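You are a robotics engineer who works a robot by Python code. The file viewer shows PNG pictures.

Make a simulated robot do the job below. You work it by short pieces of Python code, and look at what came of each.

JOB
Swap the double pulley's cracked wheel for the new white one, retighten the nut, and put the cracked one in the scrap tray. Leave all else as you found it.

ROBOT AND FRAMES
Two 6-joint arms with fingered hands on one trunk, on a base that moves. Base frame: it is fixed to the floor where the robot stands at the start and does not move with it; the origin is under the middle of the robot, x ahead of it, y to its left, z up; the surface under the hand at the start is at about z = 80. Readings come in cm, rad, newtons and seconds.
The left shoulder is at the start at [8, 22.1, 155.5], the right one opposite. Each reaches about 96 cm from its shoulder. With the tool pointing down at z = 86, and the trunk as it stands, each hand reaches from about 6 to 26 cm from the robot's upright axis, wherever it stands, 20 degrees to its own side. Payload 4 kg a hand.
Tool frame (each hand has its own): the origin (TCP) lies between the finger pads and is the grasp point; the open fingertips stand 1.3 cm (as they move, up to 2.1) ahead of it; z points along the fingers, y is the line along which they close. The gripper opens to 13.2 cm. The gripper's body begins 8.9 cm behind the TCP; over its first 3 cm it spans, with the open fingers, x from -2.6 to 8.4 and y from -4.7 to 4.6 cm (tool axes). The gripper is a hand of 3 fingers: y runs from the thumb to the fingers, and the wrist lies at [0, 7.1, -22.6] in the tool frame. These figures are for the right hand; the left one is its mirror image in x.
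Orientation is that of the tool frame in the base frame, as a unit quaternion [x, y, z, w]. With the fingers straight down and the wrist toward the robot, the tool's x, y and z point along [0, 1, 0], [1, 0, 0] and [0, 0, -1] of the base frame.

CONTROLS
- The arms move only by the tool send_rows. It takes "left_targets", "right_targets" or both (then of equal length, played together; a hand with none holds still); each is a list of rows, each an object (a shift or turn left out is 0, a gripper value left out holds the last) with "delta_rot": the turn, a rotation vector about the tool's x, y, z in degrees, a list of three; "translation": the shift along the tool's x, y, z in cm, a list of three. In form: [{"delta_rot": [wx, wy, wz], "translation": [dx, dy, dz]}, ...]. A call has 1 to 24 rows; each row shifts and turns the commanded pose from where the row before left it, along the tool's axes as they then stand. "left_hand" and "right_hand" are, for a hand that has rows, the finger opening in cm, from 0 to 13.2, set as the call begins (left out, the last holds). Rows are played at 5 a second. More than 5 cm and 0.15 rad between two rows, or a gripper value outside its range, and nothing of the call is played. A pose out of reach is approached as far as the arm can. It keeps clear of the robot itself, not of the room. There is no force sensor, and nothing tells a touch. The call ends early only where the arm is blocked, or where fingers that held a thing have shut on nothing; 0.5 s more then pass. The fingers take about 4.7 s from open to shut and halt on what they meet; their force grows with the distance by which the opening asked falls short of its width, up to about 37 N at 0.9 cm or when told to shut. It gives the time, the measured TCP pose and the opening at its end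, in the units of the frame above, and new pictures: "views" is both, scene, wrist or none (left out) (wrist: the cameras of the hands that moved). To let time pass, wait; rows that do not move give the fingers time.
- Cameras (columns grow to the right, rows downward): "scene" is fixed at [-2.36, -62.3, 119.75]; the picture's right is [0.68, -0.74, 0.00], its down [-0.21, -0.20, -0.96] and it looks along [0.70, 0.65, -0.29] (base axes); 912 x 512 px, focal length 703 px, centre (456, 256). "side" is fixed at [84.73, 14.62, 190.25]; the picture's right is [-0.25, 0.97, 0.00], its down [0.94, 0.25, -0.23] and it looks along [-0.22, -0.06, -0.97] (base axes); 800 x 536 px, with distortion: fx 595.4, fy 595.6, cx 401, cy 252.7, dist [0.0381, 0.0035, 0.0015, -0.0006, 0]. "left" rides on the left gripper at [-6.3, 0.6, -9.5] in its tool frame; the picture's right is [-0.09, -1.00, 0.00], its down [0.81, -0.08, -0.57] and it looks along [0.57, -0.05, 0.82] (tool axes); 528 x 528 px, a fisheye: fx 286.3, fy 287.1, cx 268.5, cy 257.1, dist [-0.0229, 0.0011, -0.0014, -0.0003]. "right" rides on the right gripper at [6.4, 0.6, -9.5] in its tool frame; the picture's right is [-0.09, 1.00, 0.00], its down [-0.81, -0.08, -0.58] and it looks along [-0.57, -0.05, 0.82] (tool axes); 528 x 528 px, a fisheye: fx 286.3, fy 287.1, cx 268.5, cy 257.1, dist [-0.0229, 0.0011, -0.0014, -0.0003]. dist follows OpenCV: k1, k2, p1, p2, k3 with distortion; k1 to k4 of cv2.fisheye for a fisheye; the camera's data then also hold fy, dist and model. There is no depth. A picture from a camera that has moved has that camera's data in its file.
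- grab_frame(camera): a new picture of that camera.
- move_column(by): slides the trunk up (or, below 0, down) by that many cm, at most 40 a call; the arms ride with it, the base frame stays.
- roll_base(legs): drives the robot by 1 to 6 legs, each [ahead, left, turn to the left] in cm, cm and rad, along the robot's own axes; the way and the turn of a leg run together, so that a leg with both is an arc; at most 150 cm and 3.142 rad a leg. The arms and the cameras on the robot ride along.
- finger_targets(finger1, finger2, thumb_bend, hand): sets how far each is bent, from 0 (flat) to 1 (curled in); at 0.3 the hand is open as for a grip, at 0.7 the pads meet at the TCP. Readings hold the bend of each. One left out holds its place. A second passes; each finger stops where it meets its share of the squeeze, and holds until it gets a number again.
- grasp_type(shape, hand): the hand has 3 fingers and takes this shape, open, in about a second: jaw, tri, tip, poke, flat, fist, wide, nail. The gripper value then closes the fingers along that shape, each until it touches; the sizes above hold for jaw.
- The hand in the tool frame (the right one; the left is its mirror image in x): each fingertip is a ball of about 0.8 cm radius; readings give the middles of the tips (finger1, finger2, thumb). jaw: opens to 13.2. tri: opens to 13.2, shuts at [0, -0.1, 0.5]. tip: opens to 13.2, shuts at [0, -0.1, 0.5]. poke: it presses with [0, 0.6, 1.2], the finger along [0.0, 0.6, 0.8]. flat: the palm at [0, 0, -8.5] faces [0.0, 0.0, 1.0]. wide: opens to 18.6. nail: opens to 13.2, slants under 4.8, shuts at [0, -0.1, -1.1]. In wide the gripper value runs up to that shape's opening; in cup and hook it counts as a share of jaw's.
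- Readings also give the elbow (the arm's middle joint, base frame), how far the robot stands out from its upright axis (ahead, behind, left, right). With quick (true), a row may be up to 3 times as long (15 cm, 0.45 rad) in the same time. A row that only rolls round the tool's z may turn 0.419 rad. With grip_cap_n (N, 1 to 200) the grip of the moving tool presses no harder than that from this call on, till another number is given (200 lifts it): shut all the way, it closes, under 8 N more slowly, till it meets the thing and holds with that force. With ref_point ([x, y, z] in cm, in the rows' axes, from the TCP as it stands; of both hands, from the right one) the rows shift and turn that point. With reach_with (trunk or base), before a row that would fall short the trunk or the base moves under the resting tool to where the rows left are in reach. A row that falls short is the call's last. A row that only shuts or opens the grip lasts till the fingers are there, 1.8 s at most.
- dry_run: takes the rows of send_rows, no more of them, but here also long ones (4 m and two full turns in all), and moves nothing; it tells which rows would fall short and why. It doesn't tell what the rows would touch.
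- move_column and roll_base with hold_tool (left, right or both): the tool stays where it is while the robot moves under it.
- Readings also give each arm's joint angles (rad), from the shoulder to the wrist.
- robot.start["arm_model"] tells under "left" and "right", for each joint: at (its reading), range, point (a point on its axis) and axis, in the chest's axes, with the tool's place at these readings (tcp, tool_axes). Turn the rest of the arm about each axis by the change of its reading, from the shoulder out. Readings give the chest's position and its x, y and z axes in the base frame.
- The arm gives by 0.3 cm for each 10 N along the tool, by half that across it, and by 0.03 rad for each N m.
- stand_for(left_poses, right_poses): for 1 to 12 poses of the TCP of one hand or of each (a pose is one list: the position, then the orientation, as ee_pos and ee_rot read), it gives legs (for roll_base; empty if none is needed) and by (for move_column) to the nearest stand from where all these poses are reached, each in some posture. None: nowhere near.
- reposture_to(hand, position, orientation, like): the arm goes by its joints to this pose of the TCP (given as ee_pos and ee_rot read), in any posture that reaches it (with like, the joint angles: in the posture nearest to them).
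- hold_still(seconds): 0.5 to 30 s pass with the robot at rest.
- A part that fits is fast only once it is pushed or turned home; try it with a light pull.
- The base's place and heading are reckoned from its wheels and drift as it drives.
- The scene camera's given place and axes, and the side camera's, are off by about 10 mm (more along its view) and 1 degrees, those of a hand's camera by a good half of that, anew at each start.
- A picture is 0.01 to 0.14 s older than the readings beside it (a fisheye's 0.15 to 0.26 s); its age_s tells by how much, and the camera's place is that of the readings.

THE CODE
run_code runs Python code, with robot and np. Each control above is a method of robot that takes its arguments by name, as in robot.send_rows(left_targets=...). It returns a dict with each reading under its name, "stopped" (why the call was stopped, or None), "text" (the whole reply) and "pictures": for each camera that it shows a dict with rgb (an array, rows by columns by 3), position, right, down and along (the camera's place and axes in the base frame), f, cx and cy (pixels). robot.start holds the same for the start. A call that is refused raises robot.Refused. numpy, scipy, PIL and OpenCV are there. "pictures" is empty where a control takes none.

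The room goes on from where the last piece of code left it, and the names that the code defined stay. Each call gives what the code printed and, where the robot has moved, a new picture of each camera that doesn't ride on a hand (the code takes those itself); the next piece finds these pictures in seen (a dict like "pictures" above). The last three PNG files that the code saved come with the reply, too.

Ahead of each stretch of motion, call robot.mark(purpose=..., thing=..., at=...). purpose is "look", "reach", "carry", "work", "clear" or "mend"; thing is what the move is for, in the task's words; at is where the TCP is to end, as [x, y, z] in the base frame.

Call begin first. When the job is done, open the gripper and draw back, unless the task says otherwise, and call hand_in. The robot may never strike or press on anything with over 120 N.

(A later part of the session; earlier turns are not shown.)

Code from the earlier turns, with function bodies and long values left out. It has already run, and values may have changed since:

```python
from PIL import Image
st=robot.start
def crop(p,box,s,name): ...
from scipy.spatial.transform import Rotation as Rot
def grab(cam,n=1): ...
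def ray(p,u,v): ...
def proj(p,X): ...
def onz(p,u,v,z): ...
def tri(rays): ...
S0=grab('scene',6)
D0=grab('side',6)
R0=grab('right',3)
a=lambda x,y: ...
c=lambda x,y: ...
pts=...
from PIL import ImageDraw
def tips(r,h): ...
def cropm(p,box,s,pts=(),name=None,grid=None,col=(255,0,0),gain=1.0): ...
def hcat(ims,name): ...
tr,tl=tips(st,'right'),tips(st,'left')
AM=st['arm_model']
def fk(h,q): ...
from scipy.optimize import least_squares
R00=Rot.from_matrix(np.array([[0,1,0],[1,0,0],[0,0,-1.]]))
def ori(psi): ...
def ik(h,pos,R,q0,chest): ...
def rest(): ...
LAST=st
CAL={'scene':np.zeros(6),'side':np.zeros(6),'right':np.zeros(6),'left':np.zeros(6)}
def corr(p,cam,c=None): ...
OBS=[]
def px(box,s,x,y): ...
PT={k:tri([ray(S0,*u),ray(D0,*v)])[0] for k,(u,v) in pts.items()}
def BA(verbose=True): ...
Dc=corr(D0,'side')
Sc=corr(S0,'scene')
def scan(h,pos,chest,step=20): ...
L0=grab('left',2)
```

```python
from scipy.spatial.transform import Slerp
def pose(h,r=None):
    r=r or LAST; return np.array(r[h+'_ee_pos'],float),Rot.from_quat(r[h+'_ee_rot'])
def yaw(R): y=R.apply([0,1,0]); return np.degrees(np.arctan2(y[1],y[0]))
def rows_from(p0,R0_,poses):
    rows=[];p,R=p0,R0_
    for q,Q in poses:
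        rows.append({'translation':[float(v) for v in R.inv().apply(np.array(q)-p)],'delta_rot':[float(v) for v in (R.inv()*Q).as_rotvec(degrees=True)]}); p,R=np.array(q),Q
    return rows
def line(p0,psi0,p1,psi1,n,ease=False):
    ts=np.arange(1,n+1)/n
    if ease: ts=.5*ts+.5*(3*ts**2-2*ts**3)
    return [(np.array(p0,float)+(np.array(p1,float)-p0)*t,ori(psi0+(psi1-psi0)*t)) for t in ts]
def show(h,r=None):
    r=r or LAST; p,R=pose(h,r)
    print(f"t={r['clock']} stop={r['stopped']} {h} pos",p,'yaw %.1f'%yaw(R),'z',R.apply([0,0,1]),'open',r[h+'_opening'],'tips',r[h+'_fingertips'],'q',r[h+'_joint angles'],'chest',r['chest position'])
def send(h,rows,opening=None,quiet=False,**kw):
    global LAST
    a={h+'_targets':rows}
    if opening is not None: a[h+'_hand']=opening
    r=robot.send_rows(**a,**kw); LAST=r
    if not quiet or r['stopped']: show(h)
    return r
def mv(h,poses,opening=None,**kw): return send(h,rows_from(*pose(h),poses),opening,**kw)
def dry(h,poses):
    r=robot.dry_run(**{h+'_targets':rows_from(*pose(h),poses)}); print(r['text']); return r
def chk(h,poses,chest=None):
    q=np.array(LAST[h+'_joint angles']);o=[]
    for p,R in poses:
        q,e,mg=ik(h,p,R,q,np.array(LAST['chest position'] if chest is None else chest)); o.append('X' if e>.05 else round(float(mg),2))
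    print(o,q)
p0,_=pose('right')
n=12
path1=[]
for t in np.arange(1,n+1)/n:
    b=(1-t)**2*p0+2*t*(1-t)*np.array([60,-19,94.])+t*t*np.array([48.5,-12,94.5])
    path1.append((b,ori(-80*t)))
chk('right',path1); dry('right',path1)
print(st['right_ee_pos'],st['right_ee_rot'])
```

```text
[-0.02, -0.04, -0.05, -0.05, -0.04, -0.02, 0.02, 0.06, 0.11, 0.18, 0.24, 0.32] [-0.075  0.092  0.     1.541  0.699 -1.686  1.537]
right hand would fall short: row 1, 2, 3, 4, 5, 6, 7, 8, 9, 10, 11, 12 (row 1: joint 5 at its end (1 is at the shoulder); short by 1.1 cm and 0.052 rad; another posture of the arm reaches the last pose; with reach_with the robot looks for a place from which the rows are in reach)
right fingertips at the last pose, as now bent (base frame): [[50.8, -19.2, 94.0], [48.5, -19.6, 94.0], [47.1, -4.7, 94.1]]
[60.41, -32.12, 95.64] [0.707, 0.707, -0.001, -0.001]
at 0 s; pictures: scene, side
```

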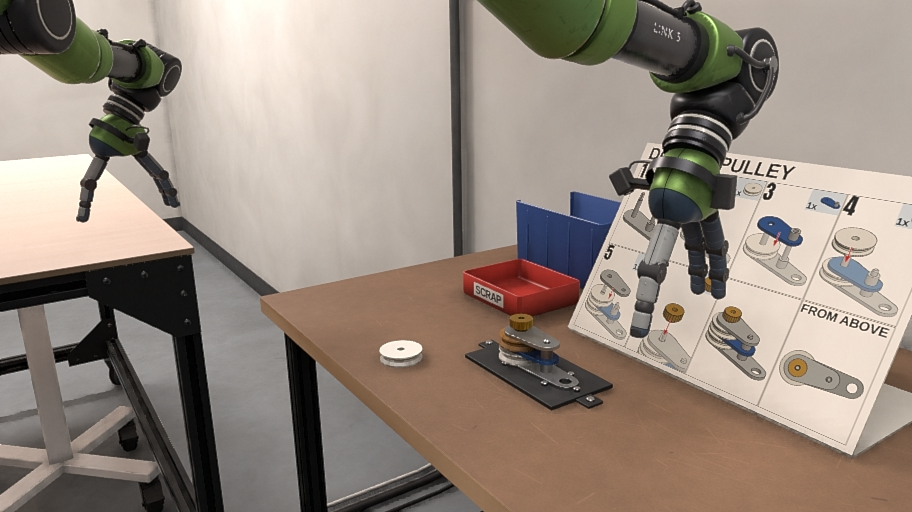

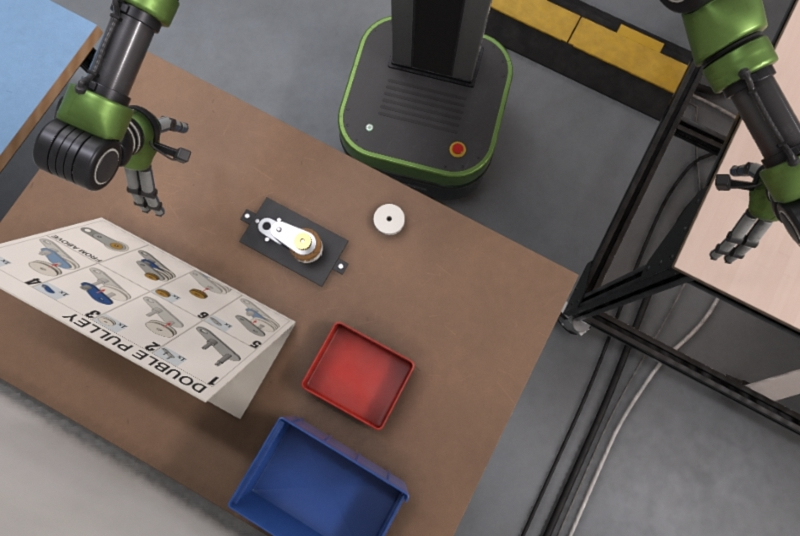

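```python
path1=[]
for t in np.arange(1,n+1)/n:
    b=(1-t)**2*p0+2*t*(1-t)*np.array([60,-19,93.5])+t*t*np.array([48.5,-12,94.])
    path1.append((b,Rot.from_euler('y',-7.5*np.sin(np.pi*t**.65),degrees=True)*ori(-80*t)))
chk('right',path1); dry('right',path1)
print([round(np.linalg.norm(r['delta_rot']),1) for r in rows_from(*pose('right'),path1)])
for bx in (14,15,16):
  for z in (86.3,87.3):
    print(bx,z,scan('right',[64.9,-8.9,z],[.6+bx,.1,155.5]))
    print('   ',ik('right',np.array([64.9,-8.9,z]),ori(18),st['right_joint angles'],np.array([.6+bx,.1,155.5])))
```

```text
[-0.03, -0.04, -0.03, -0.01, 0.01, 0.04, 0.07, 0.11, 0.16, 0.21, 0.27, 0.33] [-0.075  0.093  0.     1.526  0.698 -1.674  1.527]
right hand would fall short: row 1, 2, 3, 4, 5, 6, 7, 8, 9, 10, 11, 12 (row 1: joint 5 at its end (1 is at the shoulder); short by 1.8 cm and 0.122 rad; another posture of the arm reaches the last pose; with reach_with the robot looks for a place from which the rows are in reach)
right fingertips at the last pose, as now bent (base frame): [[50.9, -19.2, 93.5], [48.5, -19.6, 93.5], [47.1, -4.7, 93.6]]
[np.float64(8.1), np.float64(6.9), np.float64(6.7), np.float64(6.7), np.float64(6.7), np.float64(6.7), np.float64(6.7), np.float64(6.7), np.float64(6.8), np.float64(6.8), np.float64(6.8), np.float64(6.8)]
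14 86.3 -180:-0.65 -160:-0.05 -140:0.53 -120:0.97 -100:0.79 -80:0.58 -60:0.39 -40:0.25 -20:0.16 0:0.1 20:0.09 40:0.11 60:0.18 80:0.29 100:0.44 120:0.63 140:0.85 160:0.85 180:0.37
    (array([-0.301,  0.489,  0.   ,  0.724, -0.009, -1.915, -0.013]), np.float64(1.5416866782152413e-11), np.float64(0.09214511638813283))
14 87.3 -180:-0.64 -160:-0.05 -140:0.51 -120:0.95 -100:0.76 -80:0.55 -60:0.36 -40:0.22 -20:0.12 0:0.06 20:0.05 40:0.07 60:0.14 80:0.26 100:0.41 120:0.61 140:0.82 160:0.83 180:0.36
    (array([-0.301,  0.468,  0.   ,  0.793, -0.009, -1.962, -0.013]), np.float64(2.2580866288395436e-12), np.float64(0.04548275898738252))
15 86.3 -180:-0.67 -160:-0.06 -140:0.52 -120:0.96 -100:0.78 -80:0.57 -60:0.38 -40:0.24 -20:0.13 0:0.08 20:0.06 40:0.09 60:0.16 80:0.27 100:0.43 120:0.62 140:0.84 160:0.86 180:0.39
    (array([-0.307,  0.446,  0.   ,  0.797, -0.005, -1.944, -0.007]), np.float64(3.654070826902382e-12), np.float64(0.06334390499721754))
15 87.3 -180:-0.65 -160:-0.06 -140:0.5 -120:0.94 -100:0.76 -80:0.54 -60:0.36 -40:0.2 -20:0.1 0:0.04 20:0.02 40:0.05 60:0.12 80:0.24 100:0.4 120:0.6 140:0.81 160:0.84 180:0.37
    (array([-0.307,  0.427,  0.   ,  0.858, -0.005, -1.987, -0.007]), np.float64(7.206510277806356e-13), np.float64(0.02021363763815298))
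16 86.3 -180:-0.68 -160:-0.07 -140:0.51 -120:0.95 -100:0.78 -80:0.56 -60:0.38 -40:0.22 -20:0.12 0:0.06 20:0.04 40:0.07 60:0.14 80:0.25 100:0.41 120:0.61 140:0.83 160:0.87 180:0.4
    (array([-0.313,  0.406,  0.   ,  0.861, -0.   , -1.968, -0.001]), np.float64(7.803439923516885e-13), np.float64(0.03914435397089289))
16 87.3 -180:-0.66 -160:-0.08 -140:0.49 -120:0.93 -100:0.76 -80:0.54 -60:0.35 -40:0.19 -20:0.08 0:0.02 20:-0.0 40:0.03 60:0.1 80:0.22 100:0.39 120:0.58 140:0.8 160:0.85 180:0.38
    (array([-0.313,  0.39 ,  0.   ,  0.917, -0.001, -2.009, -0.001]), np.float64(7.901487060860628e-13), np.float64(-0.0014975713796614443))
at 0 s; pictures: scene, side
```

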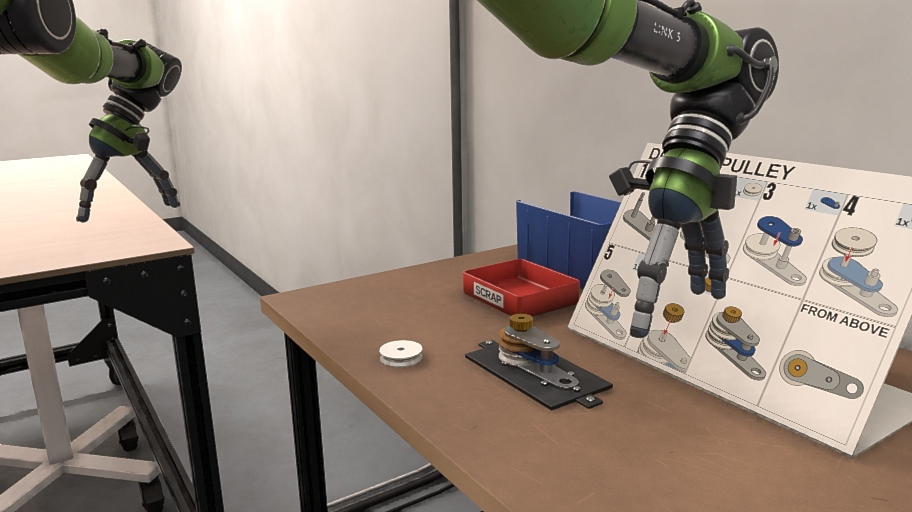

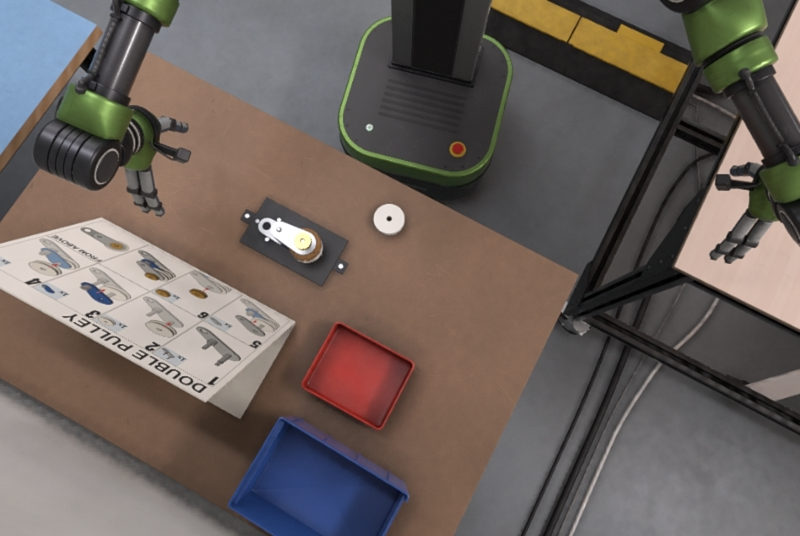

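```python
def ikw(h,pos,R,q0,chest,hd):
    Rz=Rot.from_euler('z',-hd); return ik(h,Rz.apply(np.array(pos)-chest),Rz*R,q0,np.zeros(3))
def chk(h,poses,chest=None,hd=None,q=None,full=False):
    q=np.array(LAST[h+'_joint angles'] if q is None else q);o=[]
    for p,R in poses:
        q,e,mg=ikw(h,p,R,q,np.array(LAST['chest position'] if chest is None else chest),LAST['robot x, y, heading'][2] if hd is None else hd); o.append('X' if e>.05 else round(float(mg),2))
        if full: print(p,round(yaw(R)),q,o[-1])
        q[3]=max(q[3],.2)
    print(o,q); return q
n=14;path1=[]
for t in np.arange(1,n+1)/n:
    b=(1-t)**2*p0+2*t*(1-t)*np.array([60.5,-23,94])+t*t*np.array([63.5,-12,93.5])
    b[2]=93.5+(p0[2]-93.5)*(1-t)**12
    path1.append((b,ori(-95*t)))
q1=chk('right',path1); dry('right',path1)
ch=[19.8,1.8,155.5];hd=-.25
chk('right',path1[-1:],ch,hd,q1)
for z in (86.3,87.3): chk('right',[([64.9,-8.9,z],ori(a)) for a in range(-150,205,15)],ch,hd,q1)
ql=chk('left',line([77,48.6,95.4],-14,[64.9,-8.9,93],-194,24),ch,hd)
ql=chk('left',[([64.9,-8.9,84.4],ori(-194)),([64.9,-8.9,90],ori(-194)),([74,0,90],ori(-180)),([84,7.5,89],ori(-165)),([84,7.5,81.8],ori(-165)),([84,7.5,88],ori(-165)),([55.6,4.5,88],ori(-194)),([55.6,4.5,81.4],ori(-194))],ch,hd,ql,True)
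```

```text
[0.06, 0.08, 0.09, 0.1, 0.11, 0.13, 0.16, 0.2, 0.26, 0.32, 0.39, 0.46, 0.55, 0.64] [-0.054  0.503  0.     0.924  0.706 -1.372  1.589]
every row is in reach
right fingertips at the last pose, as now bent (base frame): [[64.0, -19.5, 93.0], [61.6, -19.3, 93.0], [64.1, -4.6, 93.1]]
[0.5] [-0.311  0.084  0.     1.524  0.691 -1.506  1.71 ]
[0.28, 0.67, 0.98, 0.84, 0.67, 0.52, 0.39, 0.28, 0.2, 0.15, 0.11, 0.1, 0.11, 0.14, 0.19, 0.27, 0.37, 0.5, 0.65, 0.81, 0.97, 0.73, 0.35, -0.1] [-0.54   0.027  0.     1.378 -0.026 -0.71  -3.1  ]
[0.27, 0.65, 0.96, 0.81, 0.65, 0.5, 0.36, 0.25, 0.16, 0.1, 0.07, 0.06, 0.06, 0.1, 0.15, 0.23, 0.34, 0.47, 0.62, 0.78, 0.95, 0.71, 0.34, -0.1] [-0.54   0.02   0.     1.417 -0.025 -0.741 -3.101]
[0.04, 0.05, 0.07, 0.09, 0.12, 0.15, 0.19, 0.23, 0.27, 0.31, 0.35, 0.39, 0.44, 0.48, 0.53, 0.57, 0.62, 0.67, 0.72, 0.77, 0.82, 0.75, 0.66, 0.57] [-0.591 -0.     0.     1.607 -0.429 -1.045 -2.434]
[64.9, -8.9, 84.4] 166 [-0.592  0.049  0.     1.295 -0.52  -0.81  -2.284] 0.72
[64.9, -8.9, 90] 166 [-0.592  0.009  0.     1.508 -0.453 -0.964 -2.389] 0.61
[74, 0, 90] 180 [-0.304  0.07   0.     1.437 -0.432 -0.937 -2.431] 0.57
[84, 7.5, 89] -165 [-0.086  0.279  0.     1.134 -0.491 -0.872 -2.329] 0.67
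[84, 7.5, 81.8] -165 [-0.086  0.394  0.     0.731 -0.661 -0.629 -2.099] 0.7
[84, 7.5, 88] -165 [-0.086  0.288  0.     1.09  -0.506 -0.842 -2.307] 0.69
[55.6, 4.5, 88] 166 [-0.501 -0.403  0.     1.818 -0.433 -0.833 -2.437] 0.56
[55.6, 4.5, 81.4] 166 [-0.502 -0.341  0.     1.57  -0.525 -0.668 -2.311] 0.69
[0.72, 0.61, 0.57, 0.67, 0.7, 0.69, 0.56, 0.69] [-0.502 -0.341  0.     1.57  -0.525 -0.668 -2.311]
at 0 s; pictures: scene, side
```

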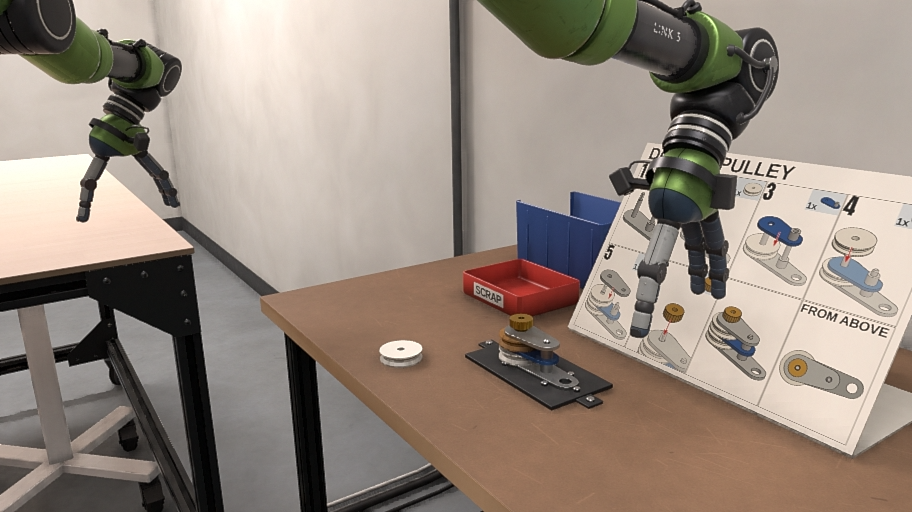

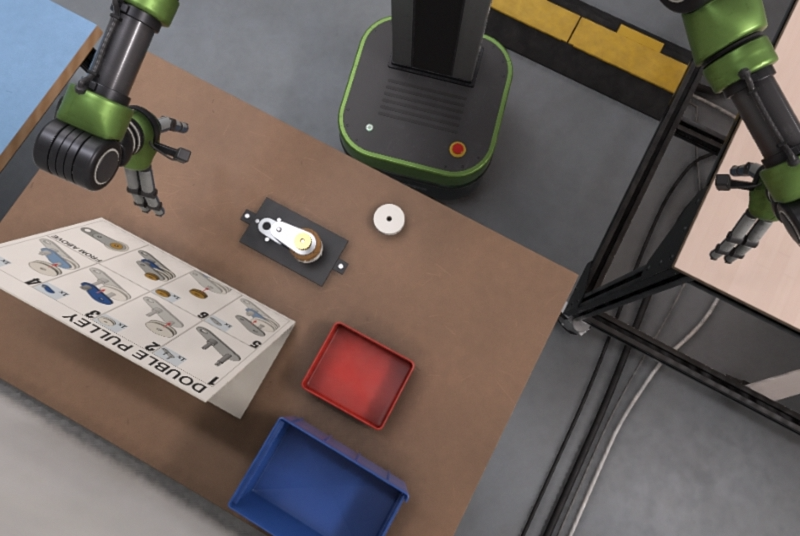

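```python
robot.mark(purpose='reach',thing='nut',at=[64.9,-8.9,86.5])
mv('right',path1,opening=6.5)
if not LAST['stopped']:
    LAST=robot.roll_base(legs=[[18.9,3.6,-0.25]],hold_tool='right'); print(LAST['text'])
def snap(cam,n=3):
    p=grab(cam,n); p['r']=LAST; return p
R1=snap('right'); S1=snap('scene'); D1=snap('side')
cropm(R1,(0,0,528,528),2,proj(corr(R1,'right'),np.vstack([tips(LAST,'right'),list(PT.values())])),'a.png')
```

```text
t=3.5 stop=None right pos [ 63.45 -12.02  93.58] yaw -94.9 z [ 0.002  0.004 -1.   ] open 6.43 tips [[1.16, 4.05, 0.54], [-1.25, 4.04, 0.46], [-0.05, -4.12, 0.3]] q [-0.052, 0.49, 0.0, 0.955, 0.709, -1.381, 1.592] chest [0.48, 0.1, 155.55]
clock: 8.2
left_ee_pos: [76.18, 47.9, 95.53]
left_ee_rot: [0.789, 0.615, 0.0, 0.0]
left_opening: 13.19
left_shape: jaw
left_bend: [0.3, 0.3, 0.3]
left_fingertips: [[-1.25, 7.42, 0.47], [1.2, 7.44, 0.51], [0.06, -7.46, 0.42]]
left_joint angles: [0.712, 0.567, 0.0, 0.887, -0.473, -1.977, -0.784]
left_elbow: [52.86, 31.19, 125.77]
right_ee_pos: [63.12, -12.05, 93.46]
right_ee_rot: [0.999, -0.043, 0.002, 0.002]
right_opening: 6.43
right_shape: jaw
right_bend: [0.51, 0.51, 0.5]
right_fingertips: [[1.16, 4.05, 0.54], [-1.25, 4.04, 0.46], [-0.05, -4.12, 0.3]]
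right_joint angles: [-0.323, 0.079, 0.0, 1.538, 0.686, -1.497, 1.723]
right_elbow: [27.9, -21.75, 118.37]
trunk travel left (down, up): [-80.8, 3.2]
robot x, y, heading: [19.0, 0.89, -0.248]
stands out: [58.0, 29.0, 65.0, 31.0]
chest position: [19.12, 1.13, 155.43]
chest axes: [[0.9697, -0.2443, -0.002], [0.2443, 0.9697, -0.0013], [0.0022, 0.0007, 1.0]]
at 8 s; pictures: scene, side, a.png
```

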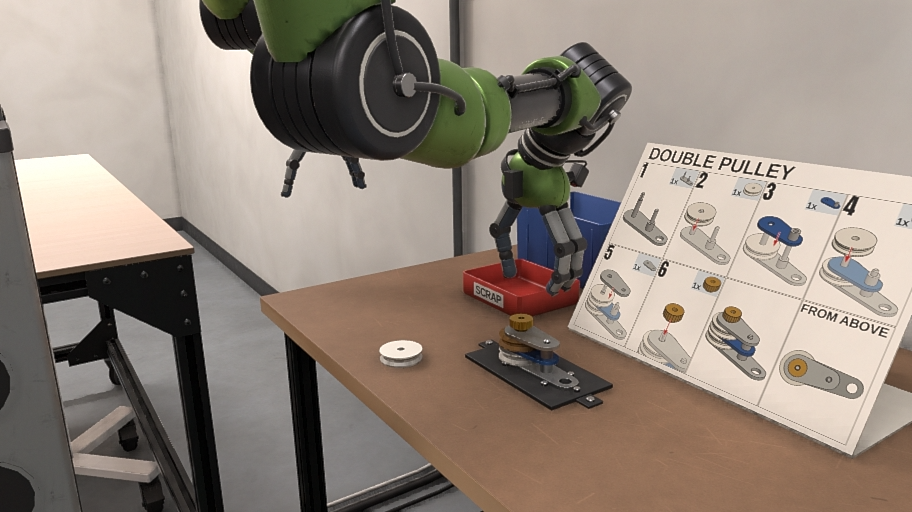

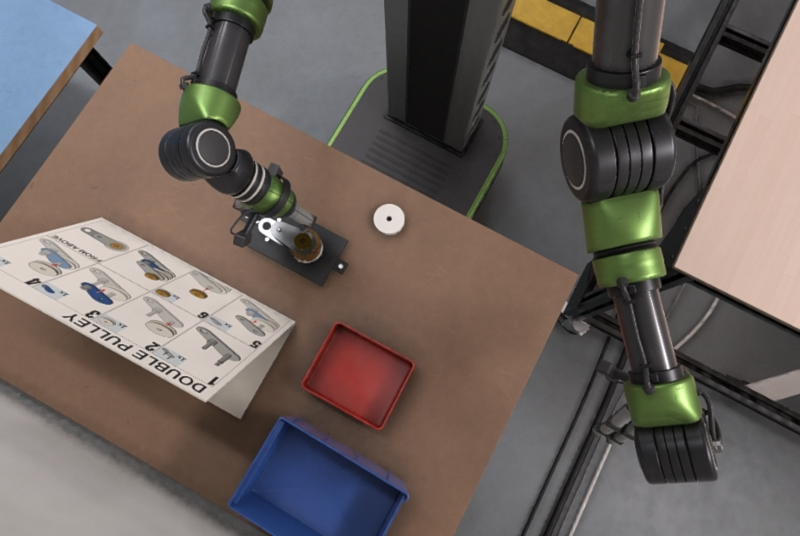

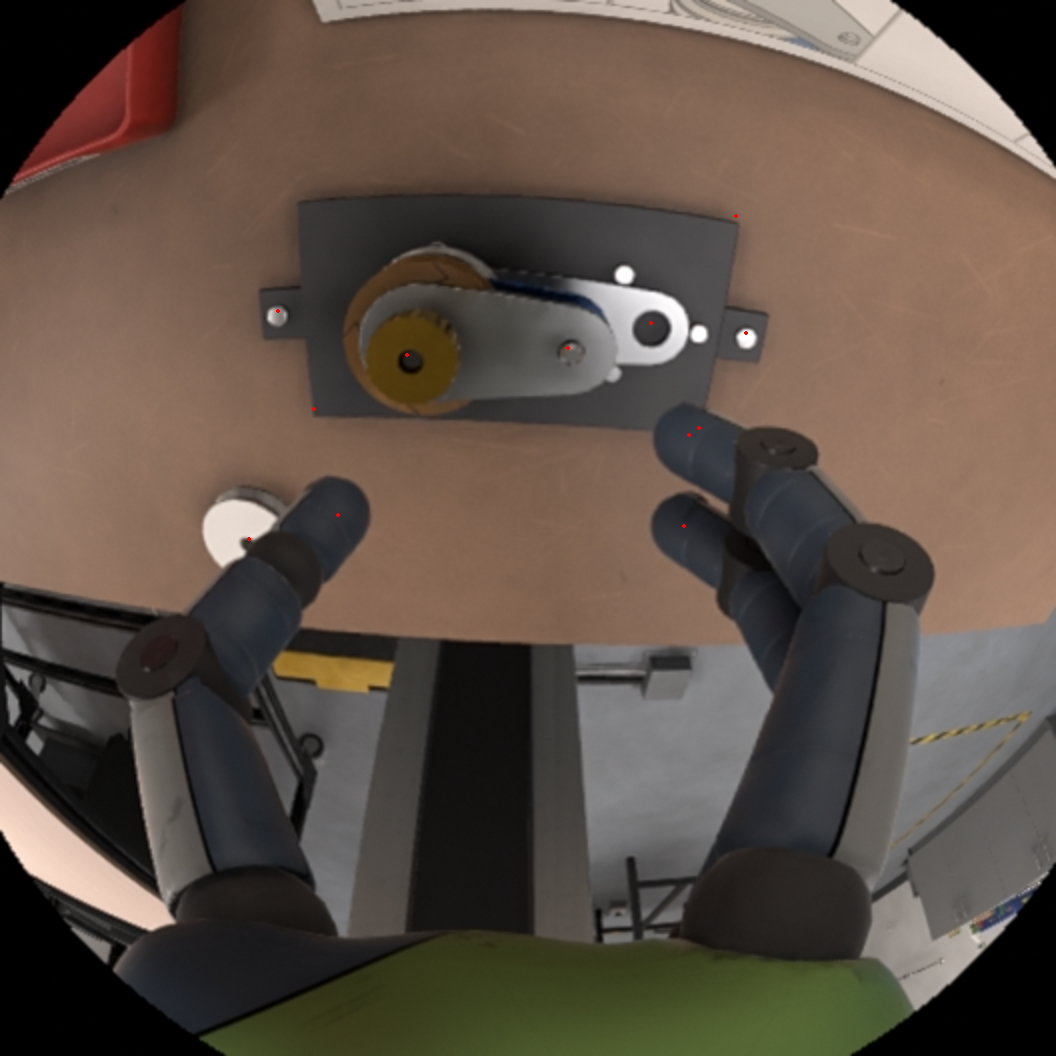

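```python
cropm(R1,(120,85,400,225),5,(),'a.png',gain=1.3)
cropm(S1,(610,160,760,280),8,(),'b.png')
cropm(R1,(165,115,320,215),8,(),'c.png',gain=1.7)
```

```text
at 8 s; pictures: a.png, b.png, c.png
```

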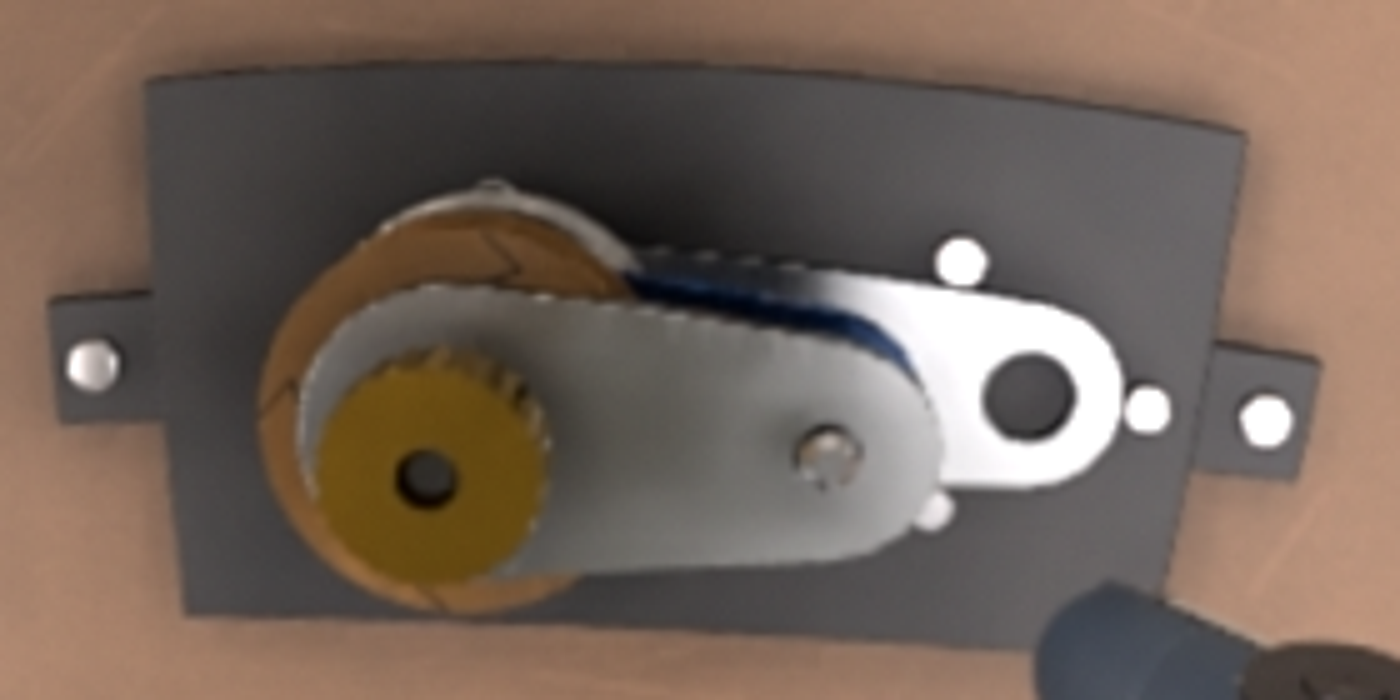

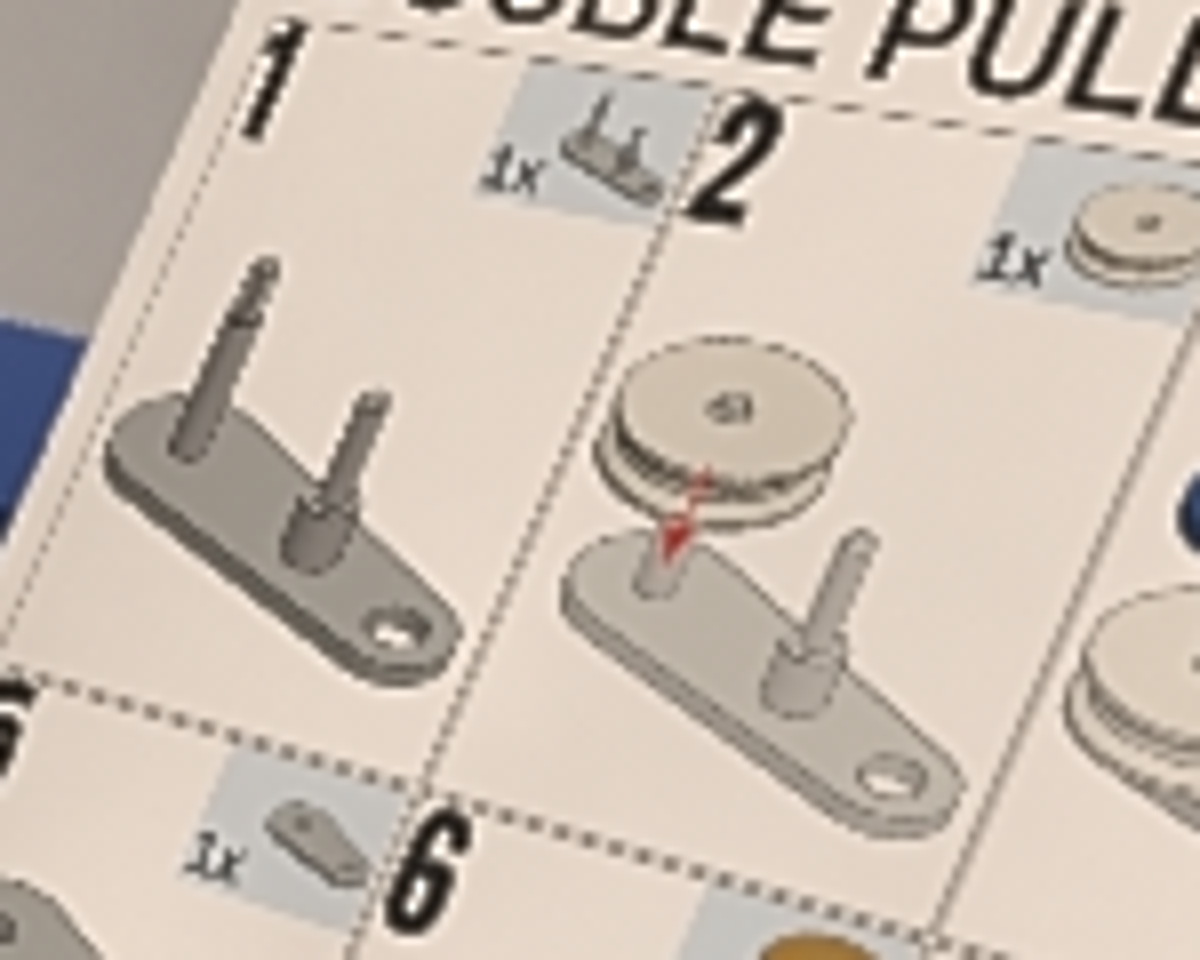

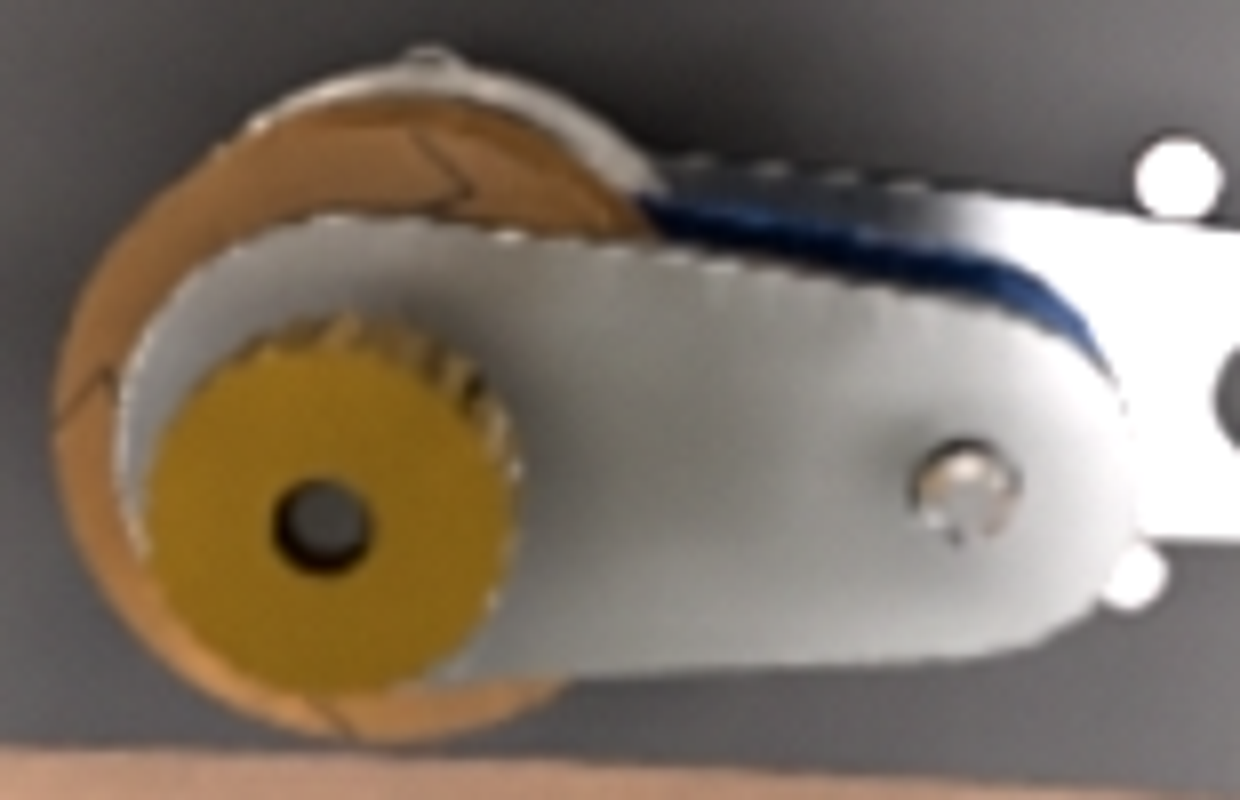

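```python
OBS=[(c,p,n,uv,(s*2.5 if (not isinstance(n,str) and c!='right') or (c=='right' and isinstance(n,str)) else s)) for c,p,n,uv,s in OBS]
for k,uv in {'nut':(427,478),'pin':(828,463),'boltR':(1266,421),'boltL':(93,365),'eye':(1029,396),'c2':(1246,133),'c3':(184,616),'c4':(146,82)}.items():
    OBS.append(('right',R1,k,px((120,85),5,*uv),.5))
OBS.append(('side',D0,'c4',px((230,180),6,553,639),.6))
for X,uv in zip(tips(LAST,'right'),[(688,438),(682,526),(334,513)]): OBS.append(('right',R1,X,px((0,0),2,*uv),1.5))
BA()
Rc=corr(R1,'right')
print('nut dia',np.linalg.norm(onz(Rc,*px((165,115),8,145,520),PT['nut'][2])-onz(Rc,*px((165,115),8,512,520),PT['nut'][2])))
p,R=pose('right')
tgt=np.r_[PT['nut'][:2],89.3]-ori(-150).apply([0,.12,0])
mv('right',line(p,yaw(R),tgt,-150,8),opening=4.6)
R2=snap('right'); S2=snap('scene')
cropm(R2,(0,0,528,528),2,proj(corr(R2,'right'),np.vstack([tips(LAST,'right'),list(PT.values())])),'a.png')
cropm(R2,(170,130,390,320),5,(),'b.png',gain=1.4)
```

```text
scene [-1.208 -0.671 -0.367  0.01  -0.01   0.012] [0.562 0.617 0.456 0.007 0.006 0.005]
side [-0.429  0.298  0.531 -0.011  0.003 -0.003] [0.702 0.737 0.272 0.007 0.006 0.003]
right [ 0.683 -0.097 -1.054 -0.     0.004 -0.005] [0.095 0.084 0.089 0.006 0.005 0.003]
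boltL [66.503 -1.921 80.904] [0.089 0.096 0.152]
boltR [ 61.677 -21.686  80.888] [0.08  0.073 0.128]
c1 [ 57.174 -19.38   80.714] [0.107 0.089 0.14 ]
c2 [ 66.77  -21.649  80.817] [0.072 0.07  0.138]
c3 [61.446 -1.948 80.791] [0.095 0.094 0.14 ]
c4 [71.001 -4.248 80.625] [0.092 0.105 0.239]
eye [ 62.753 -17.424  81.371] [0.078 0.064 0.129]
new [55.568  4.423 81.654] [0.122 0.12  0.157]
nut [64.776 -8.974 86.861] [0.065 0.059 0.12 ]
pin [ 63.518 -13.961  85.462] [0.067 0.05  0.117]
nut dia 2.9806144619092767
t=11.1 stop=None right pos [64.74 -9.01 89.53] yaw -150.0 z [ 0.     0.004 -1.   ] open 4.43 tips [[1.18, 2.99, 0.64], [-1.15, 3.02, 0.56], [-0.04, -3.17, 0.34]] q [-0.497, 0.017, 0.0, 1.489, 0.241, -0.836, 2.768] chest [19.14, 1.13, 155.43]
at 11 s; pictures: scene, side, a.png, b.png
```

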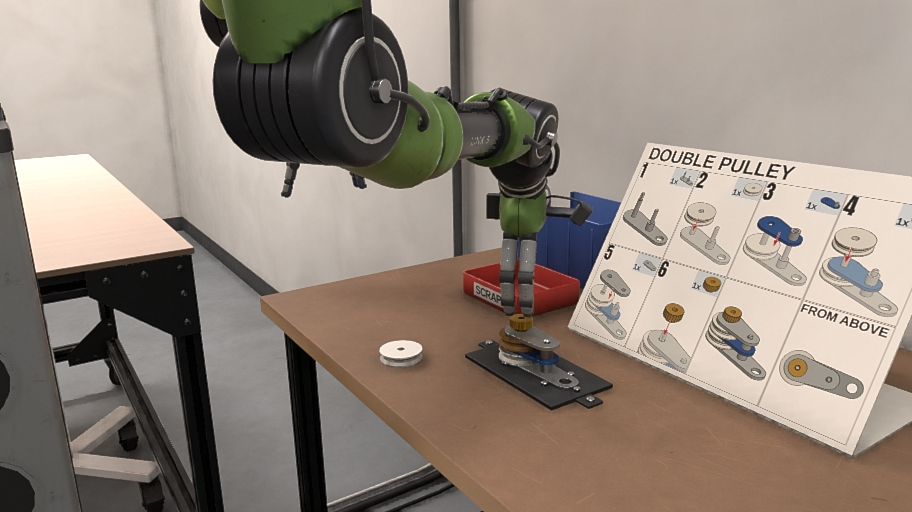

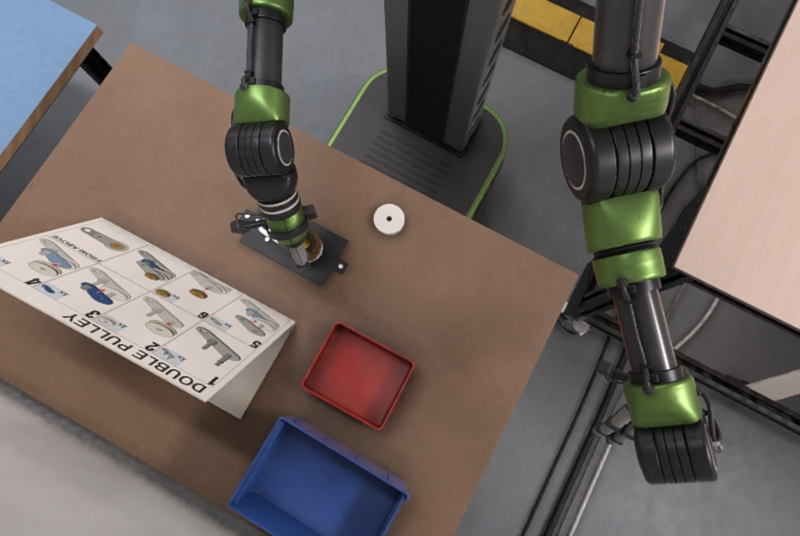

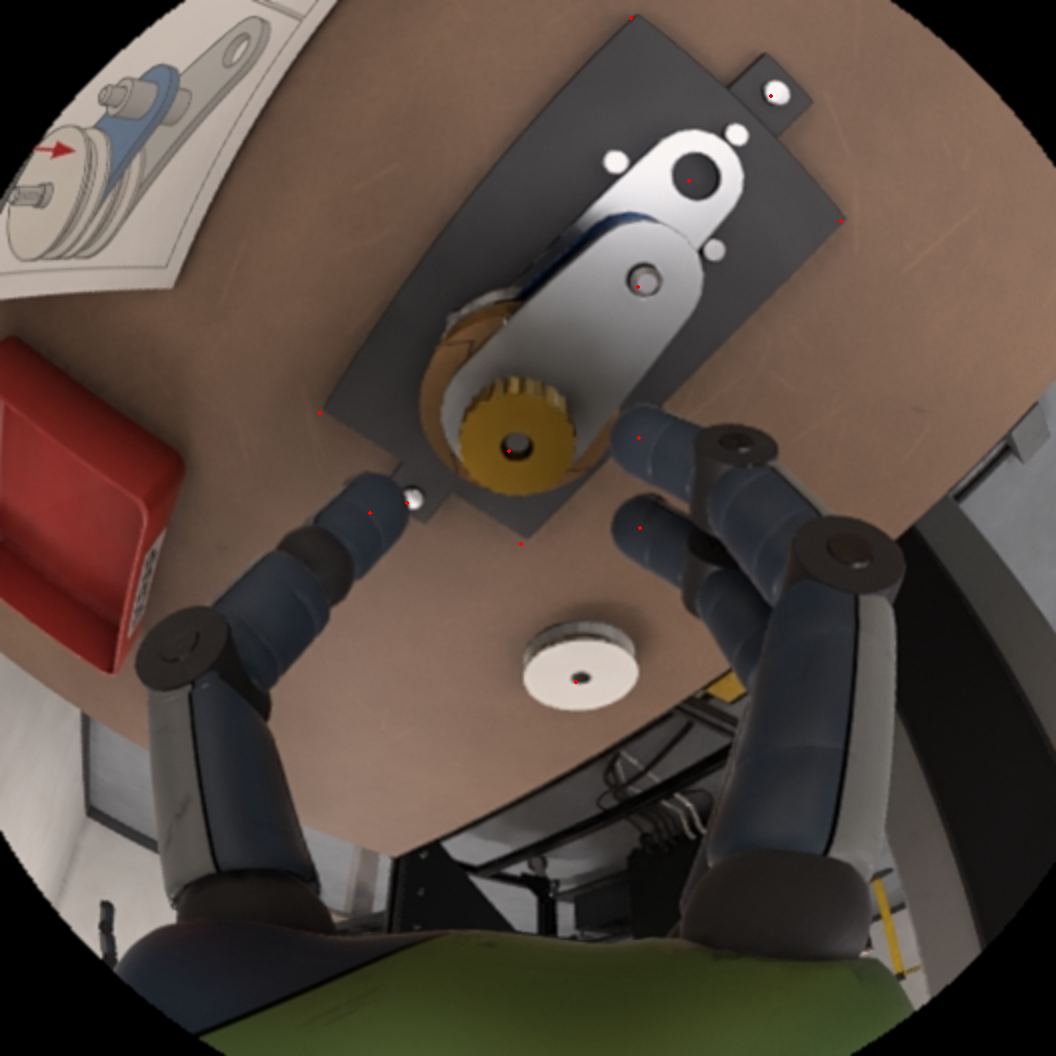

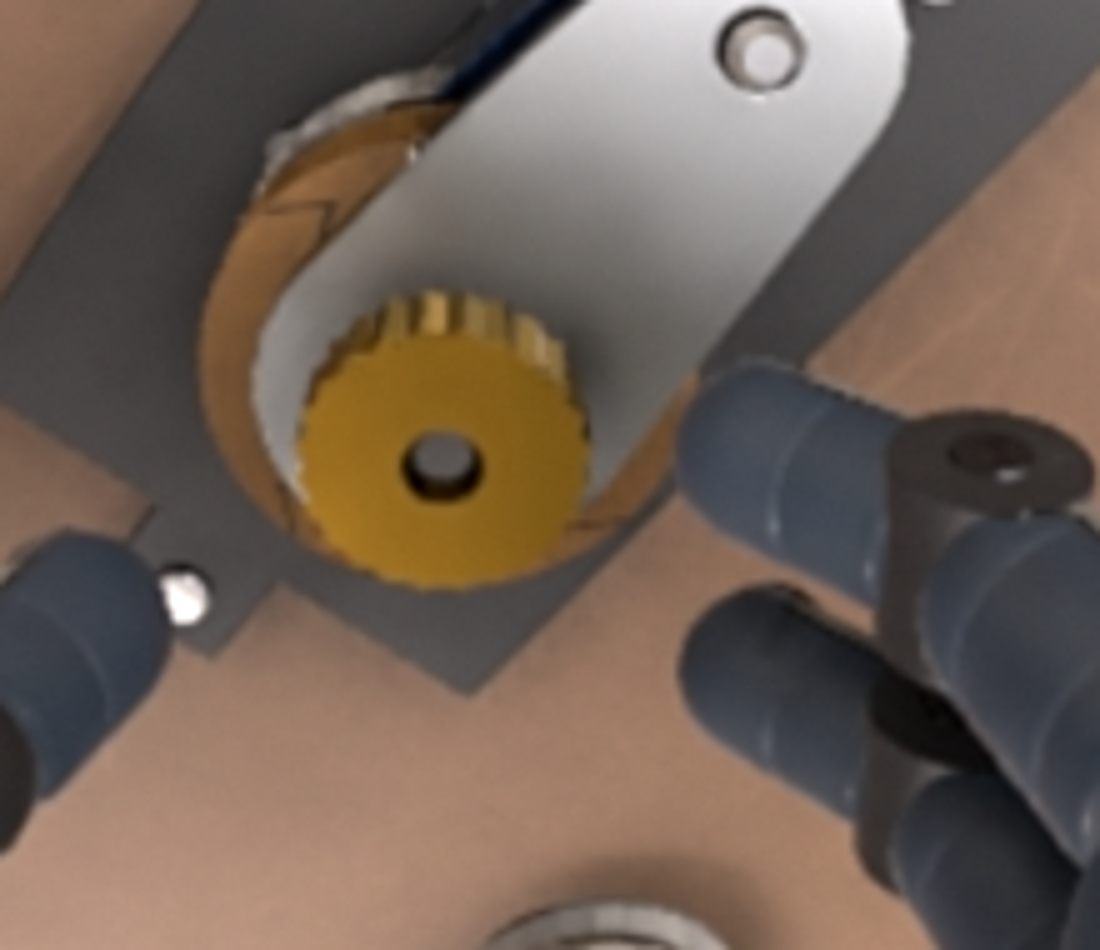

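```python
def montage(p,cam,names,name,half=12,s=10,gain=1.2):
    pc=corr2(p,cam); ims=[];org={}
    for n in names:
        u,v=proj(pc,PT[n])[0]; b=(int(round(u))-half,int(round(v))-half); org[n]=b
        im=cropm(p,(b[0],b[1],b[0]+2*half,b[1]+2*half),s,[(u,v)],gain=gain); ImageDraw.Draw(im).text((3,3),n,fill=(0,255,0)); ims.append(im)
    W=2*half*s; o=Image.new('RGB',(W*5,W*((len(ims)+4)//5)))
    for i,im in enumerate(ims): o.paste(im,(W*(i%5),W*(i//5)))
    o.save(name); return org
def corr2(p,cam,c=None,e=None):
    q=corr(p,cam,c); e=p.get('e') if e is None else e
    if e is not None:
        t=np.array(p['r'][cam+'_ee_pos']); Rr=Rot.from_rotvec(e[3:])
        q['position']=t+Rr.apply(q['position']-t)+e[:3]
        for k in('right','down','along'): q[k]=Rr.apply(q[k])
    return q
def blob(p,uv,rad=9,sign=1):
    g=np.asarray(p['rgb'],float).mean(2)*sign; u,v=uv
    for it in range(3):
        yy,xx=np.mgrid[:g.shape[0],:g.shape[1]]; rr=np.hypot(xx-u,yy-v); m=rr<rad
        bg=np.median(g[(rr<rad+1)&(rr>rad-1)]); fg=np.median(g[rr<rad*.4])
        w=np.clip(((g-bg)/(fg-bg)-.25)*2,0,1)*m; u,v=(w*xx).sum()/w.sum(),(w*yy).sum()/w.sum()
    return u,v
R0['r']=st
def BA(verbose=True,cams=('scene','side','right')):
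    ob=[o for o in OBS if o[0] in cams]
    names=sorted({o[2] for o in ob if isinstance(o[2],str)}); pics=list({id(o[1]):o[1] for o in ob if o[0] in('right','left')}.values())
    for n in names:
        if n not in PT: PT[n]=tri([ray(corr2(o[1],o[0]),*o[3]) for o in ob if isinstance(o[2],str) and o[2]==n])[0]
    nc=6*len(cams); npt=nc+3*len(names)
    x0=np.r_[np.concatenate([CAL[c] for c in cams]),np.concatenate([PT[n] for n in names]),np.concatenate([p.get('e',np.zeros(6)) for p in pics])]
    def f(x):
        C={c:x[6*i:6*i+6] for i,c in enumerate(cams)}; Q={n:x[nc+3*i:nc+3+3*i] for i,n in enumerate(names)}; E={id(p):x[npt+6*i:npt+6*i+6] for i,p in enumerate(pics)}
        r=[];cache={}
        for cam,p,n,uv,s in ob:
            key=(id(p),isinstance(n,str))
            if key not in cache: cache[key]=corr2(p,cam,C[cam],E[id(p)]) if key[1] and id(p) in E else corr(p,cam,C[cam])
            r+=list((proj(cache[key],Q[n] if key[1] else n)[0]-uv)/s)
        for c in cams: r+=list(C[c]/((.6 if c in('right','left') else 1)*np.array([1,1,1.5,.017,.017,.017])))
        for p in pics: r+=list(E[id(p)]/np.array([.08,.08,.08,.003,.003,.003]))
        r+=[(Q[a][2]-Q['c1'][2])/.02 for a in('c2','c3','c4')]+[(Q['boltL'][2]-Q['boltR'][2])/.02]
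        return np.array(r)
    s=least_squares(f,x0,loss='soft_l1',f_scale=2,x_scale='jac'); x=s.x
    sd=np.sqrt(np.diag(np.linalg.pinv(s.jac.T@s.jac)))
    for i,c in enumerate(cams): CAL[c]=x[6*i:6*i+6]; print(c,CAL[c],sd[6*i:6*i+6])
    for i,n in enumerate(names): PT[n]=x[nc+3*i:nc+3+3*i]; print(n,PT[n],sd[nc+3*i:nc+3+3*i])
    for i,p in enumerate(pics): p['e']=x[npt+6*i:npt+6*i+6]; print('pose err',p['e'])
    for i,o in enumerate(ob):
        e=s.fun[2*i:2*i+2]
        if np.abs(e).max()>1.5: print('res',i,o[0],o[2],e*o[4])
for k,uv in {'nut':(443,466),'pin':(765,62),'boltL':(184,596),'c3':(470,696)}.items(): OBS.append(('right',R2,k,px((170,130),5,*uv),.5))
for k,uv in {'c2':(636,14),'c1':(846,219),'c4':(324,410)}.items(): OBS.append(('right',R2,k,px((0,0),2,*uv),.7))
OBS.append(('right',R2,'boltR',blob(R2,(388,46)),.5)); OBS.append(('right',R2,'eye',blob(R2,(348,87),16,-1),.5)); OBS.append(('right',R2,'new',blob(R2,(290,338.5),8,-1),.5))
for X,uv in zip(tips(LAST,'right'),[(757,438),(750,668),(92,610)]): OBS.append(('right',R2,X,px((170,130),5,*uv),1.5))
BA()
cropm(S2,(480,270,580,390),9,proj(corr(S2,'scene'),np.vstack([tips(LAST,'right'),PT['nut'],PT['pin']])),'a.png',gain=1.2)
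```

```text
scene [-1.327 -1.067 -0.667  0.005 -0.009  0.014] [0.513 0.476 0.425 0.005 0.005 0.004]
side [-0.301  0.547  0.521 -0.008  0.001 -0.003] [0.687 0.717 0.272 0.007 0.006 0.003]
right [ 0.591 -0.143 -1.079 -0.007  0.008 -0.005] [0.08  0.061 0.077 0.004 0.005 0.003]
boltL [66.387 -1.968 80.833] [0.081 0.094 0.12 ]
boltR [ 61.584 -21.775  80.835] [0.077 0.075 0.12 ]
c1 [ 57.07  -19.427  80.708] [0.09  0.079 0.117]
c2 [ 66.716 -21.723  80.712] [0.075 0.074 0.118]
c3 [61.318 -1.992 80.709] [0.084 0.093 0.118]
c4 [70.907 -4.313 80.708] [0.085 0.091 0.119]
eye [ 62.655 -17.493  81.317] [0.074 0.066 0.127]
new [55.434  4.394 81.623] [0.102 0.113 0.133]
nut [64.704 -8.991 86.798] [0.067 0.07  0.114]
pin [ 63.443 -13.977  85.418] [0.068 0.061 0.117]
pose err [-0.035 -0.02  -0.004 -0.     0.001  0.   ]
pose err [ 0.011 -0.039 -0.031 -0.002 -0.001  0.001]
pose err [ 0.073  0.085  0.001  0.002  0.    -0.002]
res 60 right [67.465 -7.389 89.198] [-2.26   3.683]
at 11 s; pictures: a.png
```

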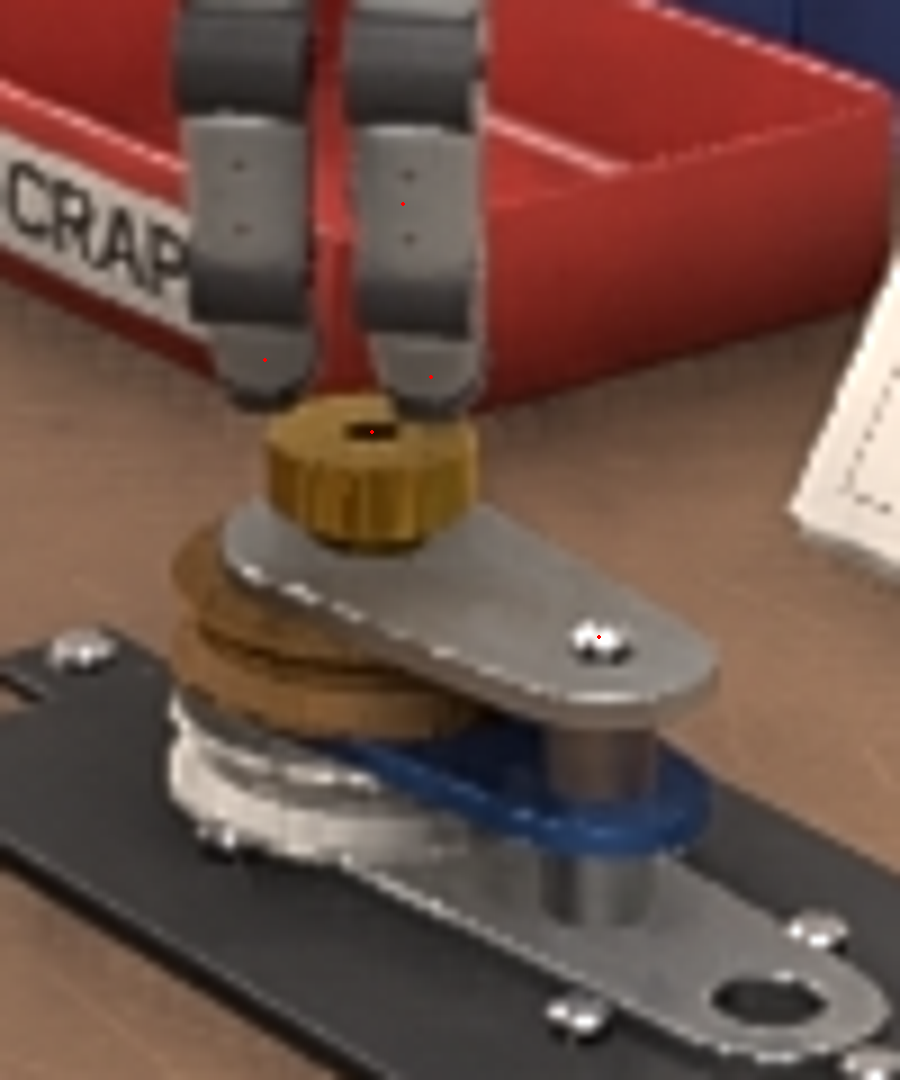

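```python
def est(p,h):
    t,R=pose(h,p['r']); e=p.get('e',np.zeros(6)); return t+e[:3],Rot.from_rotvec(e[3:])*R
p,R=est(R2,'right')
tgt=np.r_[PT['nut'][:2],86.78]-ori(-150).apply([0,.1,0])
send('right',rows_from(p,R,line(p,-150,tgt,-150,3)))
send('right',[{}],opening=0,grip_cap_n=8)
R3=snap('right'); S3=snap('scene')
cropm(R3,(0,0,528,528),2,proj(corr(R3,'right'),np.vstack([tips(LAST,'right'),list(PT.values())])),'a.png')
hcat([cropm(S2,(485,290,585,395),7,gain=1.2),cropm(S3,(485,290,585,395),7,gain=1.2)],'b.png')
print(LAST['text'])
```

```text
t=12.1 stop=None right pos [64.78 -9.04 86.81] yaw -149.8 z [-0.002 -0.011 -1.   ] open 4.43 tips [[1.23, 3.12, 0.63], [-1.15, 3.02, 0.56], [-0.04, -3.17, 0.34]] q [-0.504, 0.037, 0.0, 1.388, 0.241, -0.761, 2.754] chest [19.17, 1.14, 155.43]
t=13.6 stop=None right pos [64.8  -9.04 86.76] yaw -150.0 z [-0.002 -0.011 -1.   ] open 2.13 tips [[1.16, 1.8, 0.48], [-1.24, 1.81, 0.46], [-0.02, -1.96, 0.39]] q [-0.504, 0.037, 0.0, 1.386, 0.241, -0.759, 2.754] chest [19.17, 1.13, 155.54]
clock: 13.6
left_ee_pos: [76.16, 47.81, 95.45]
left_ee_rot: [0.789, 0.615, 0.0, 0.0]
left_opening: 13.19
left_shape: jaw
left_bend: [0.3, 0.3, 0.3]
left_fingertips: [[-1.25, 7.42, 0.47], [1.2, 7.44, 0.51], [0.06, -7.46, 0.42]]
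left_joint angles: [0.712, 0.569, 0.0, 0.885, -0.473, -1.976, -0.784]
left_elbow: [53.03, 31.08, 125.8]
right_ee_pos: [64.8, -9.04, 86.76]
right_ee_rot: [0.866, -0.5, 0.002, 0.005]
right_opening: 2.13
right_shape: jaw
right_bend: [0.65, 0.64, 0.63]
right_fingertips: [[1.16, 1.8, 0.48], [-1.24, 1.81, 0.46], [-0.02, -1.96, 0.39]]
right_joint angles: [-0.504, 0.037, 0.0, 1.386, 0.241, -0.759, 2.754]
right_elbow: [26.12, -20.89, 118.28]
right joints allow a turn about the tool's z of: [0.0, -5.934]
trunk travel left (down, up): [-80.8, 3.2]
robot x, y, heading: [19.0, 0.89, -0.248]
stands out: [58.1, 29.0, 65.0, 31.6]
chest position: [19.17, 1.13, 155.54]
chest axes: [[0.9697, -0.2443, -0.0023], [0.2443, 0.9697, -0.0015], [0.0026, 0.0009, 1.0]]
at 14 s; pictures: scene, side, a.png, b.png
```

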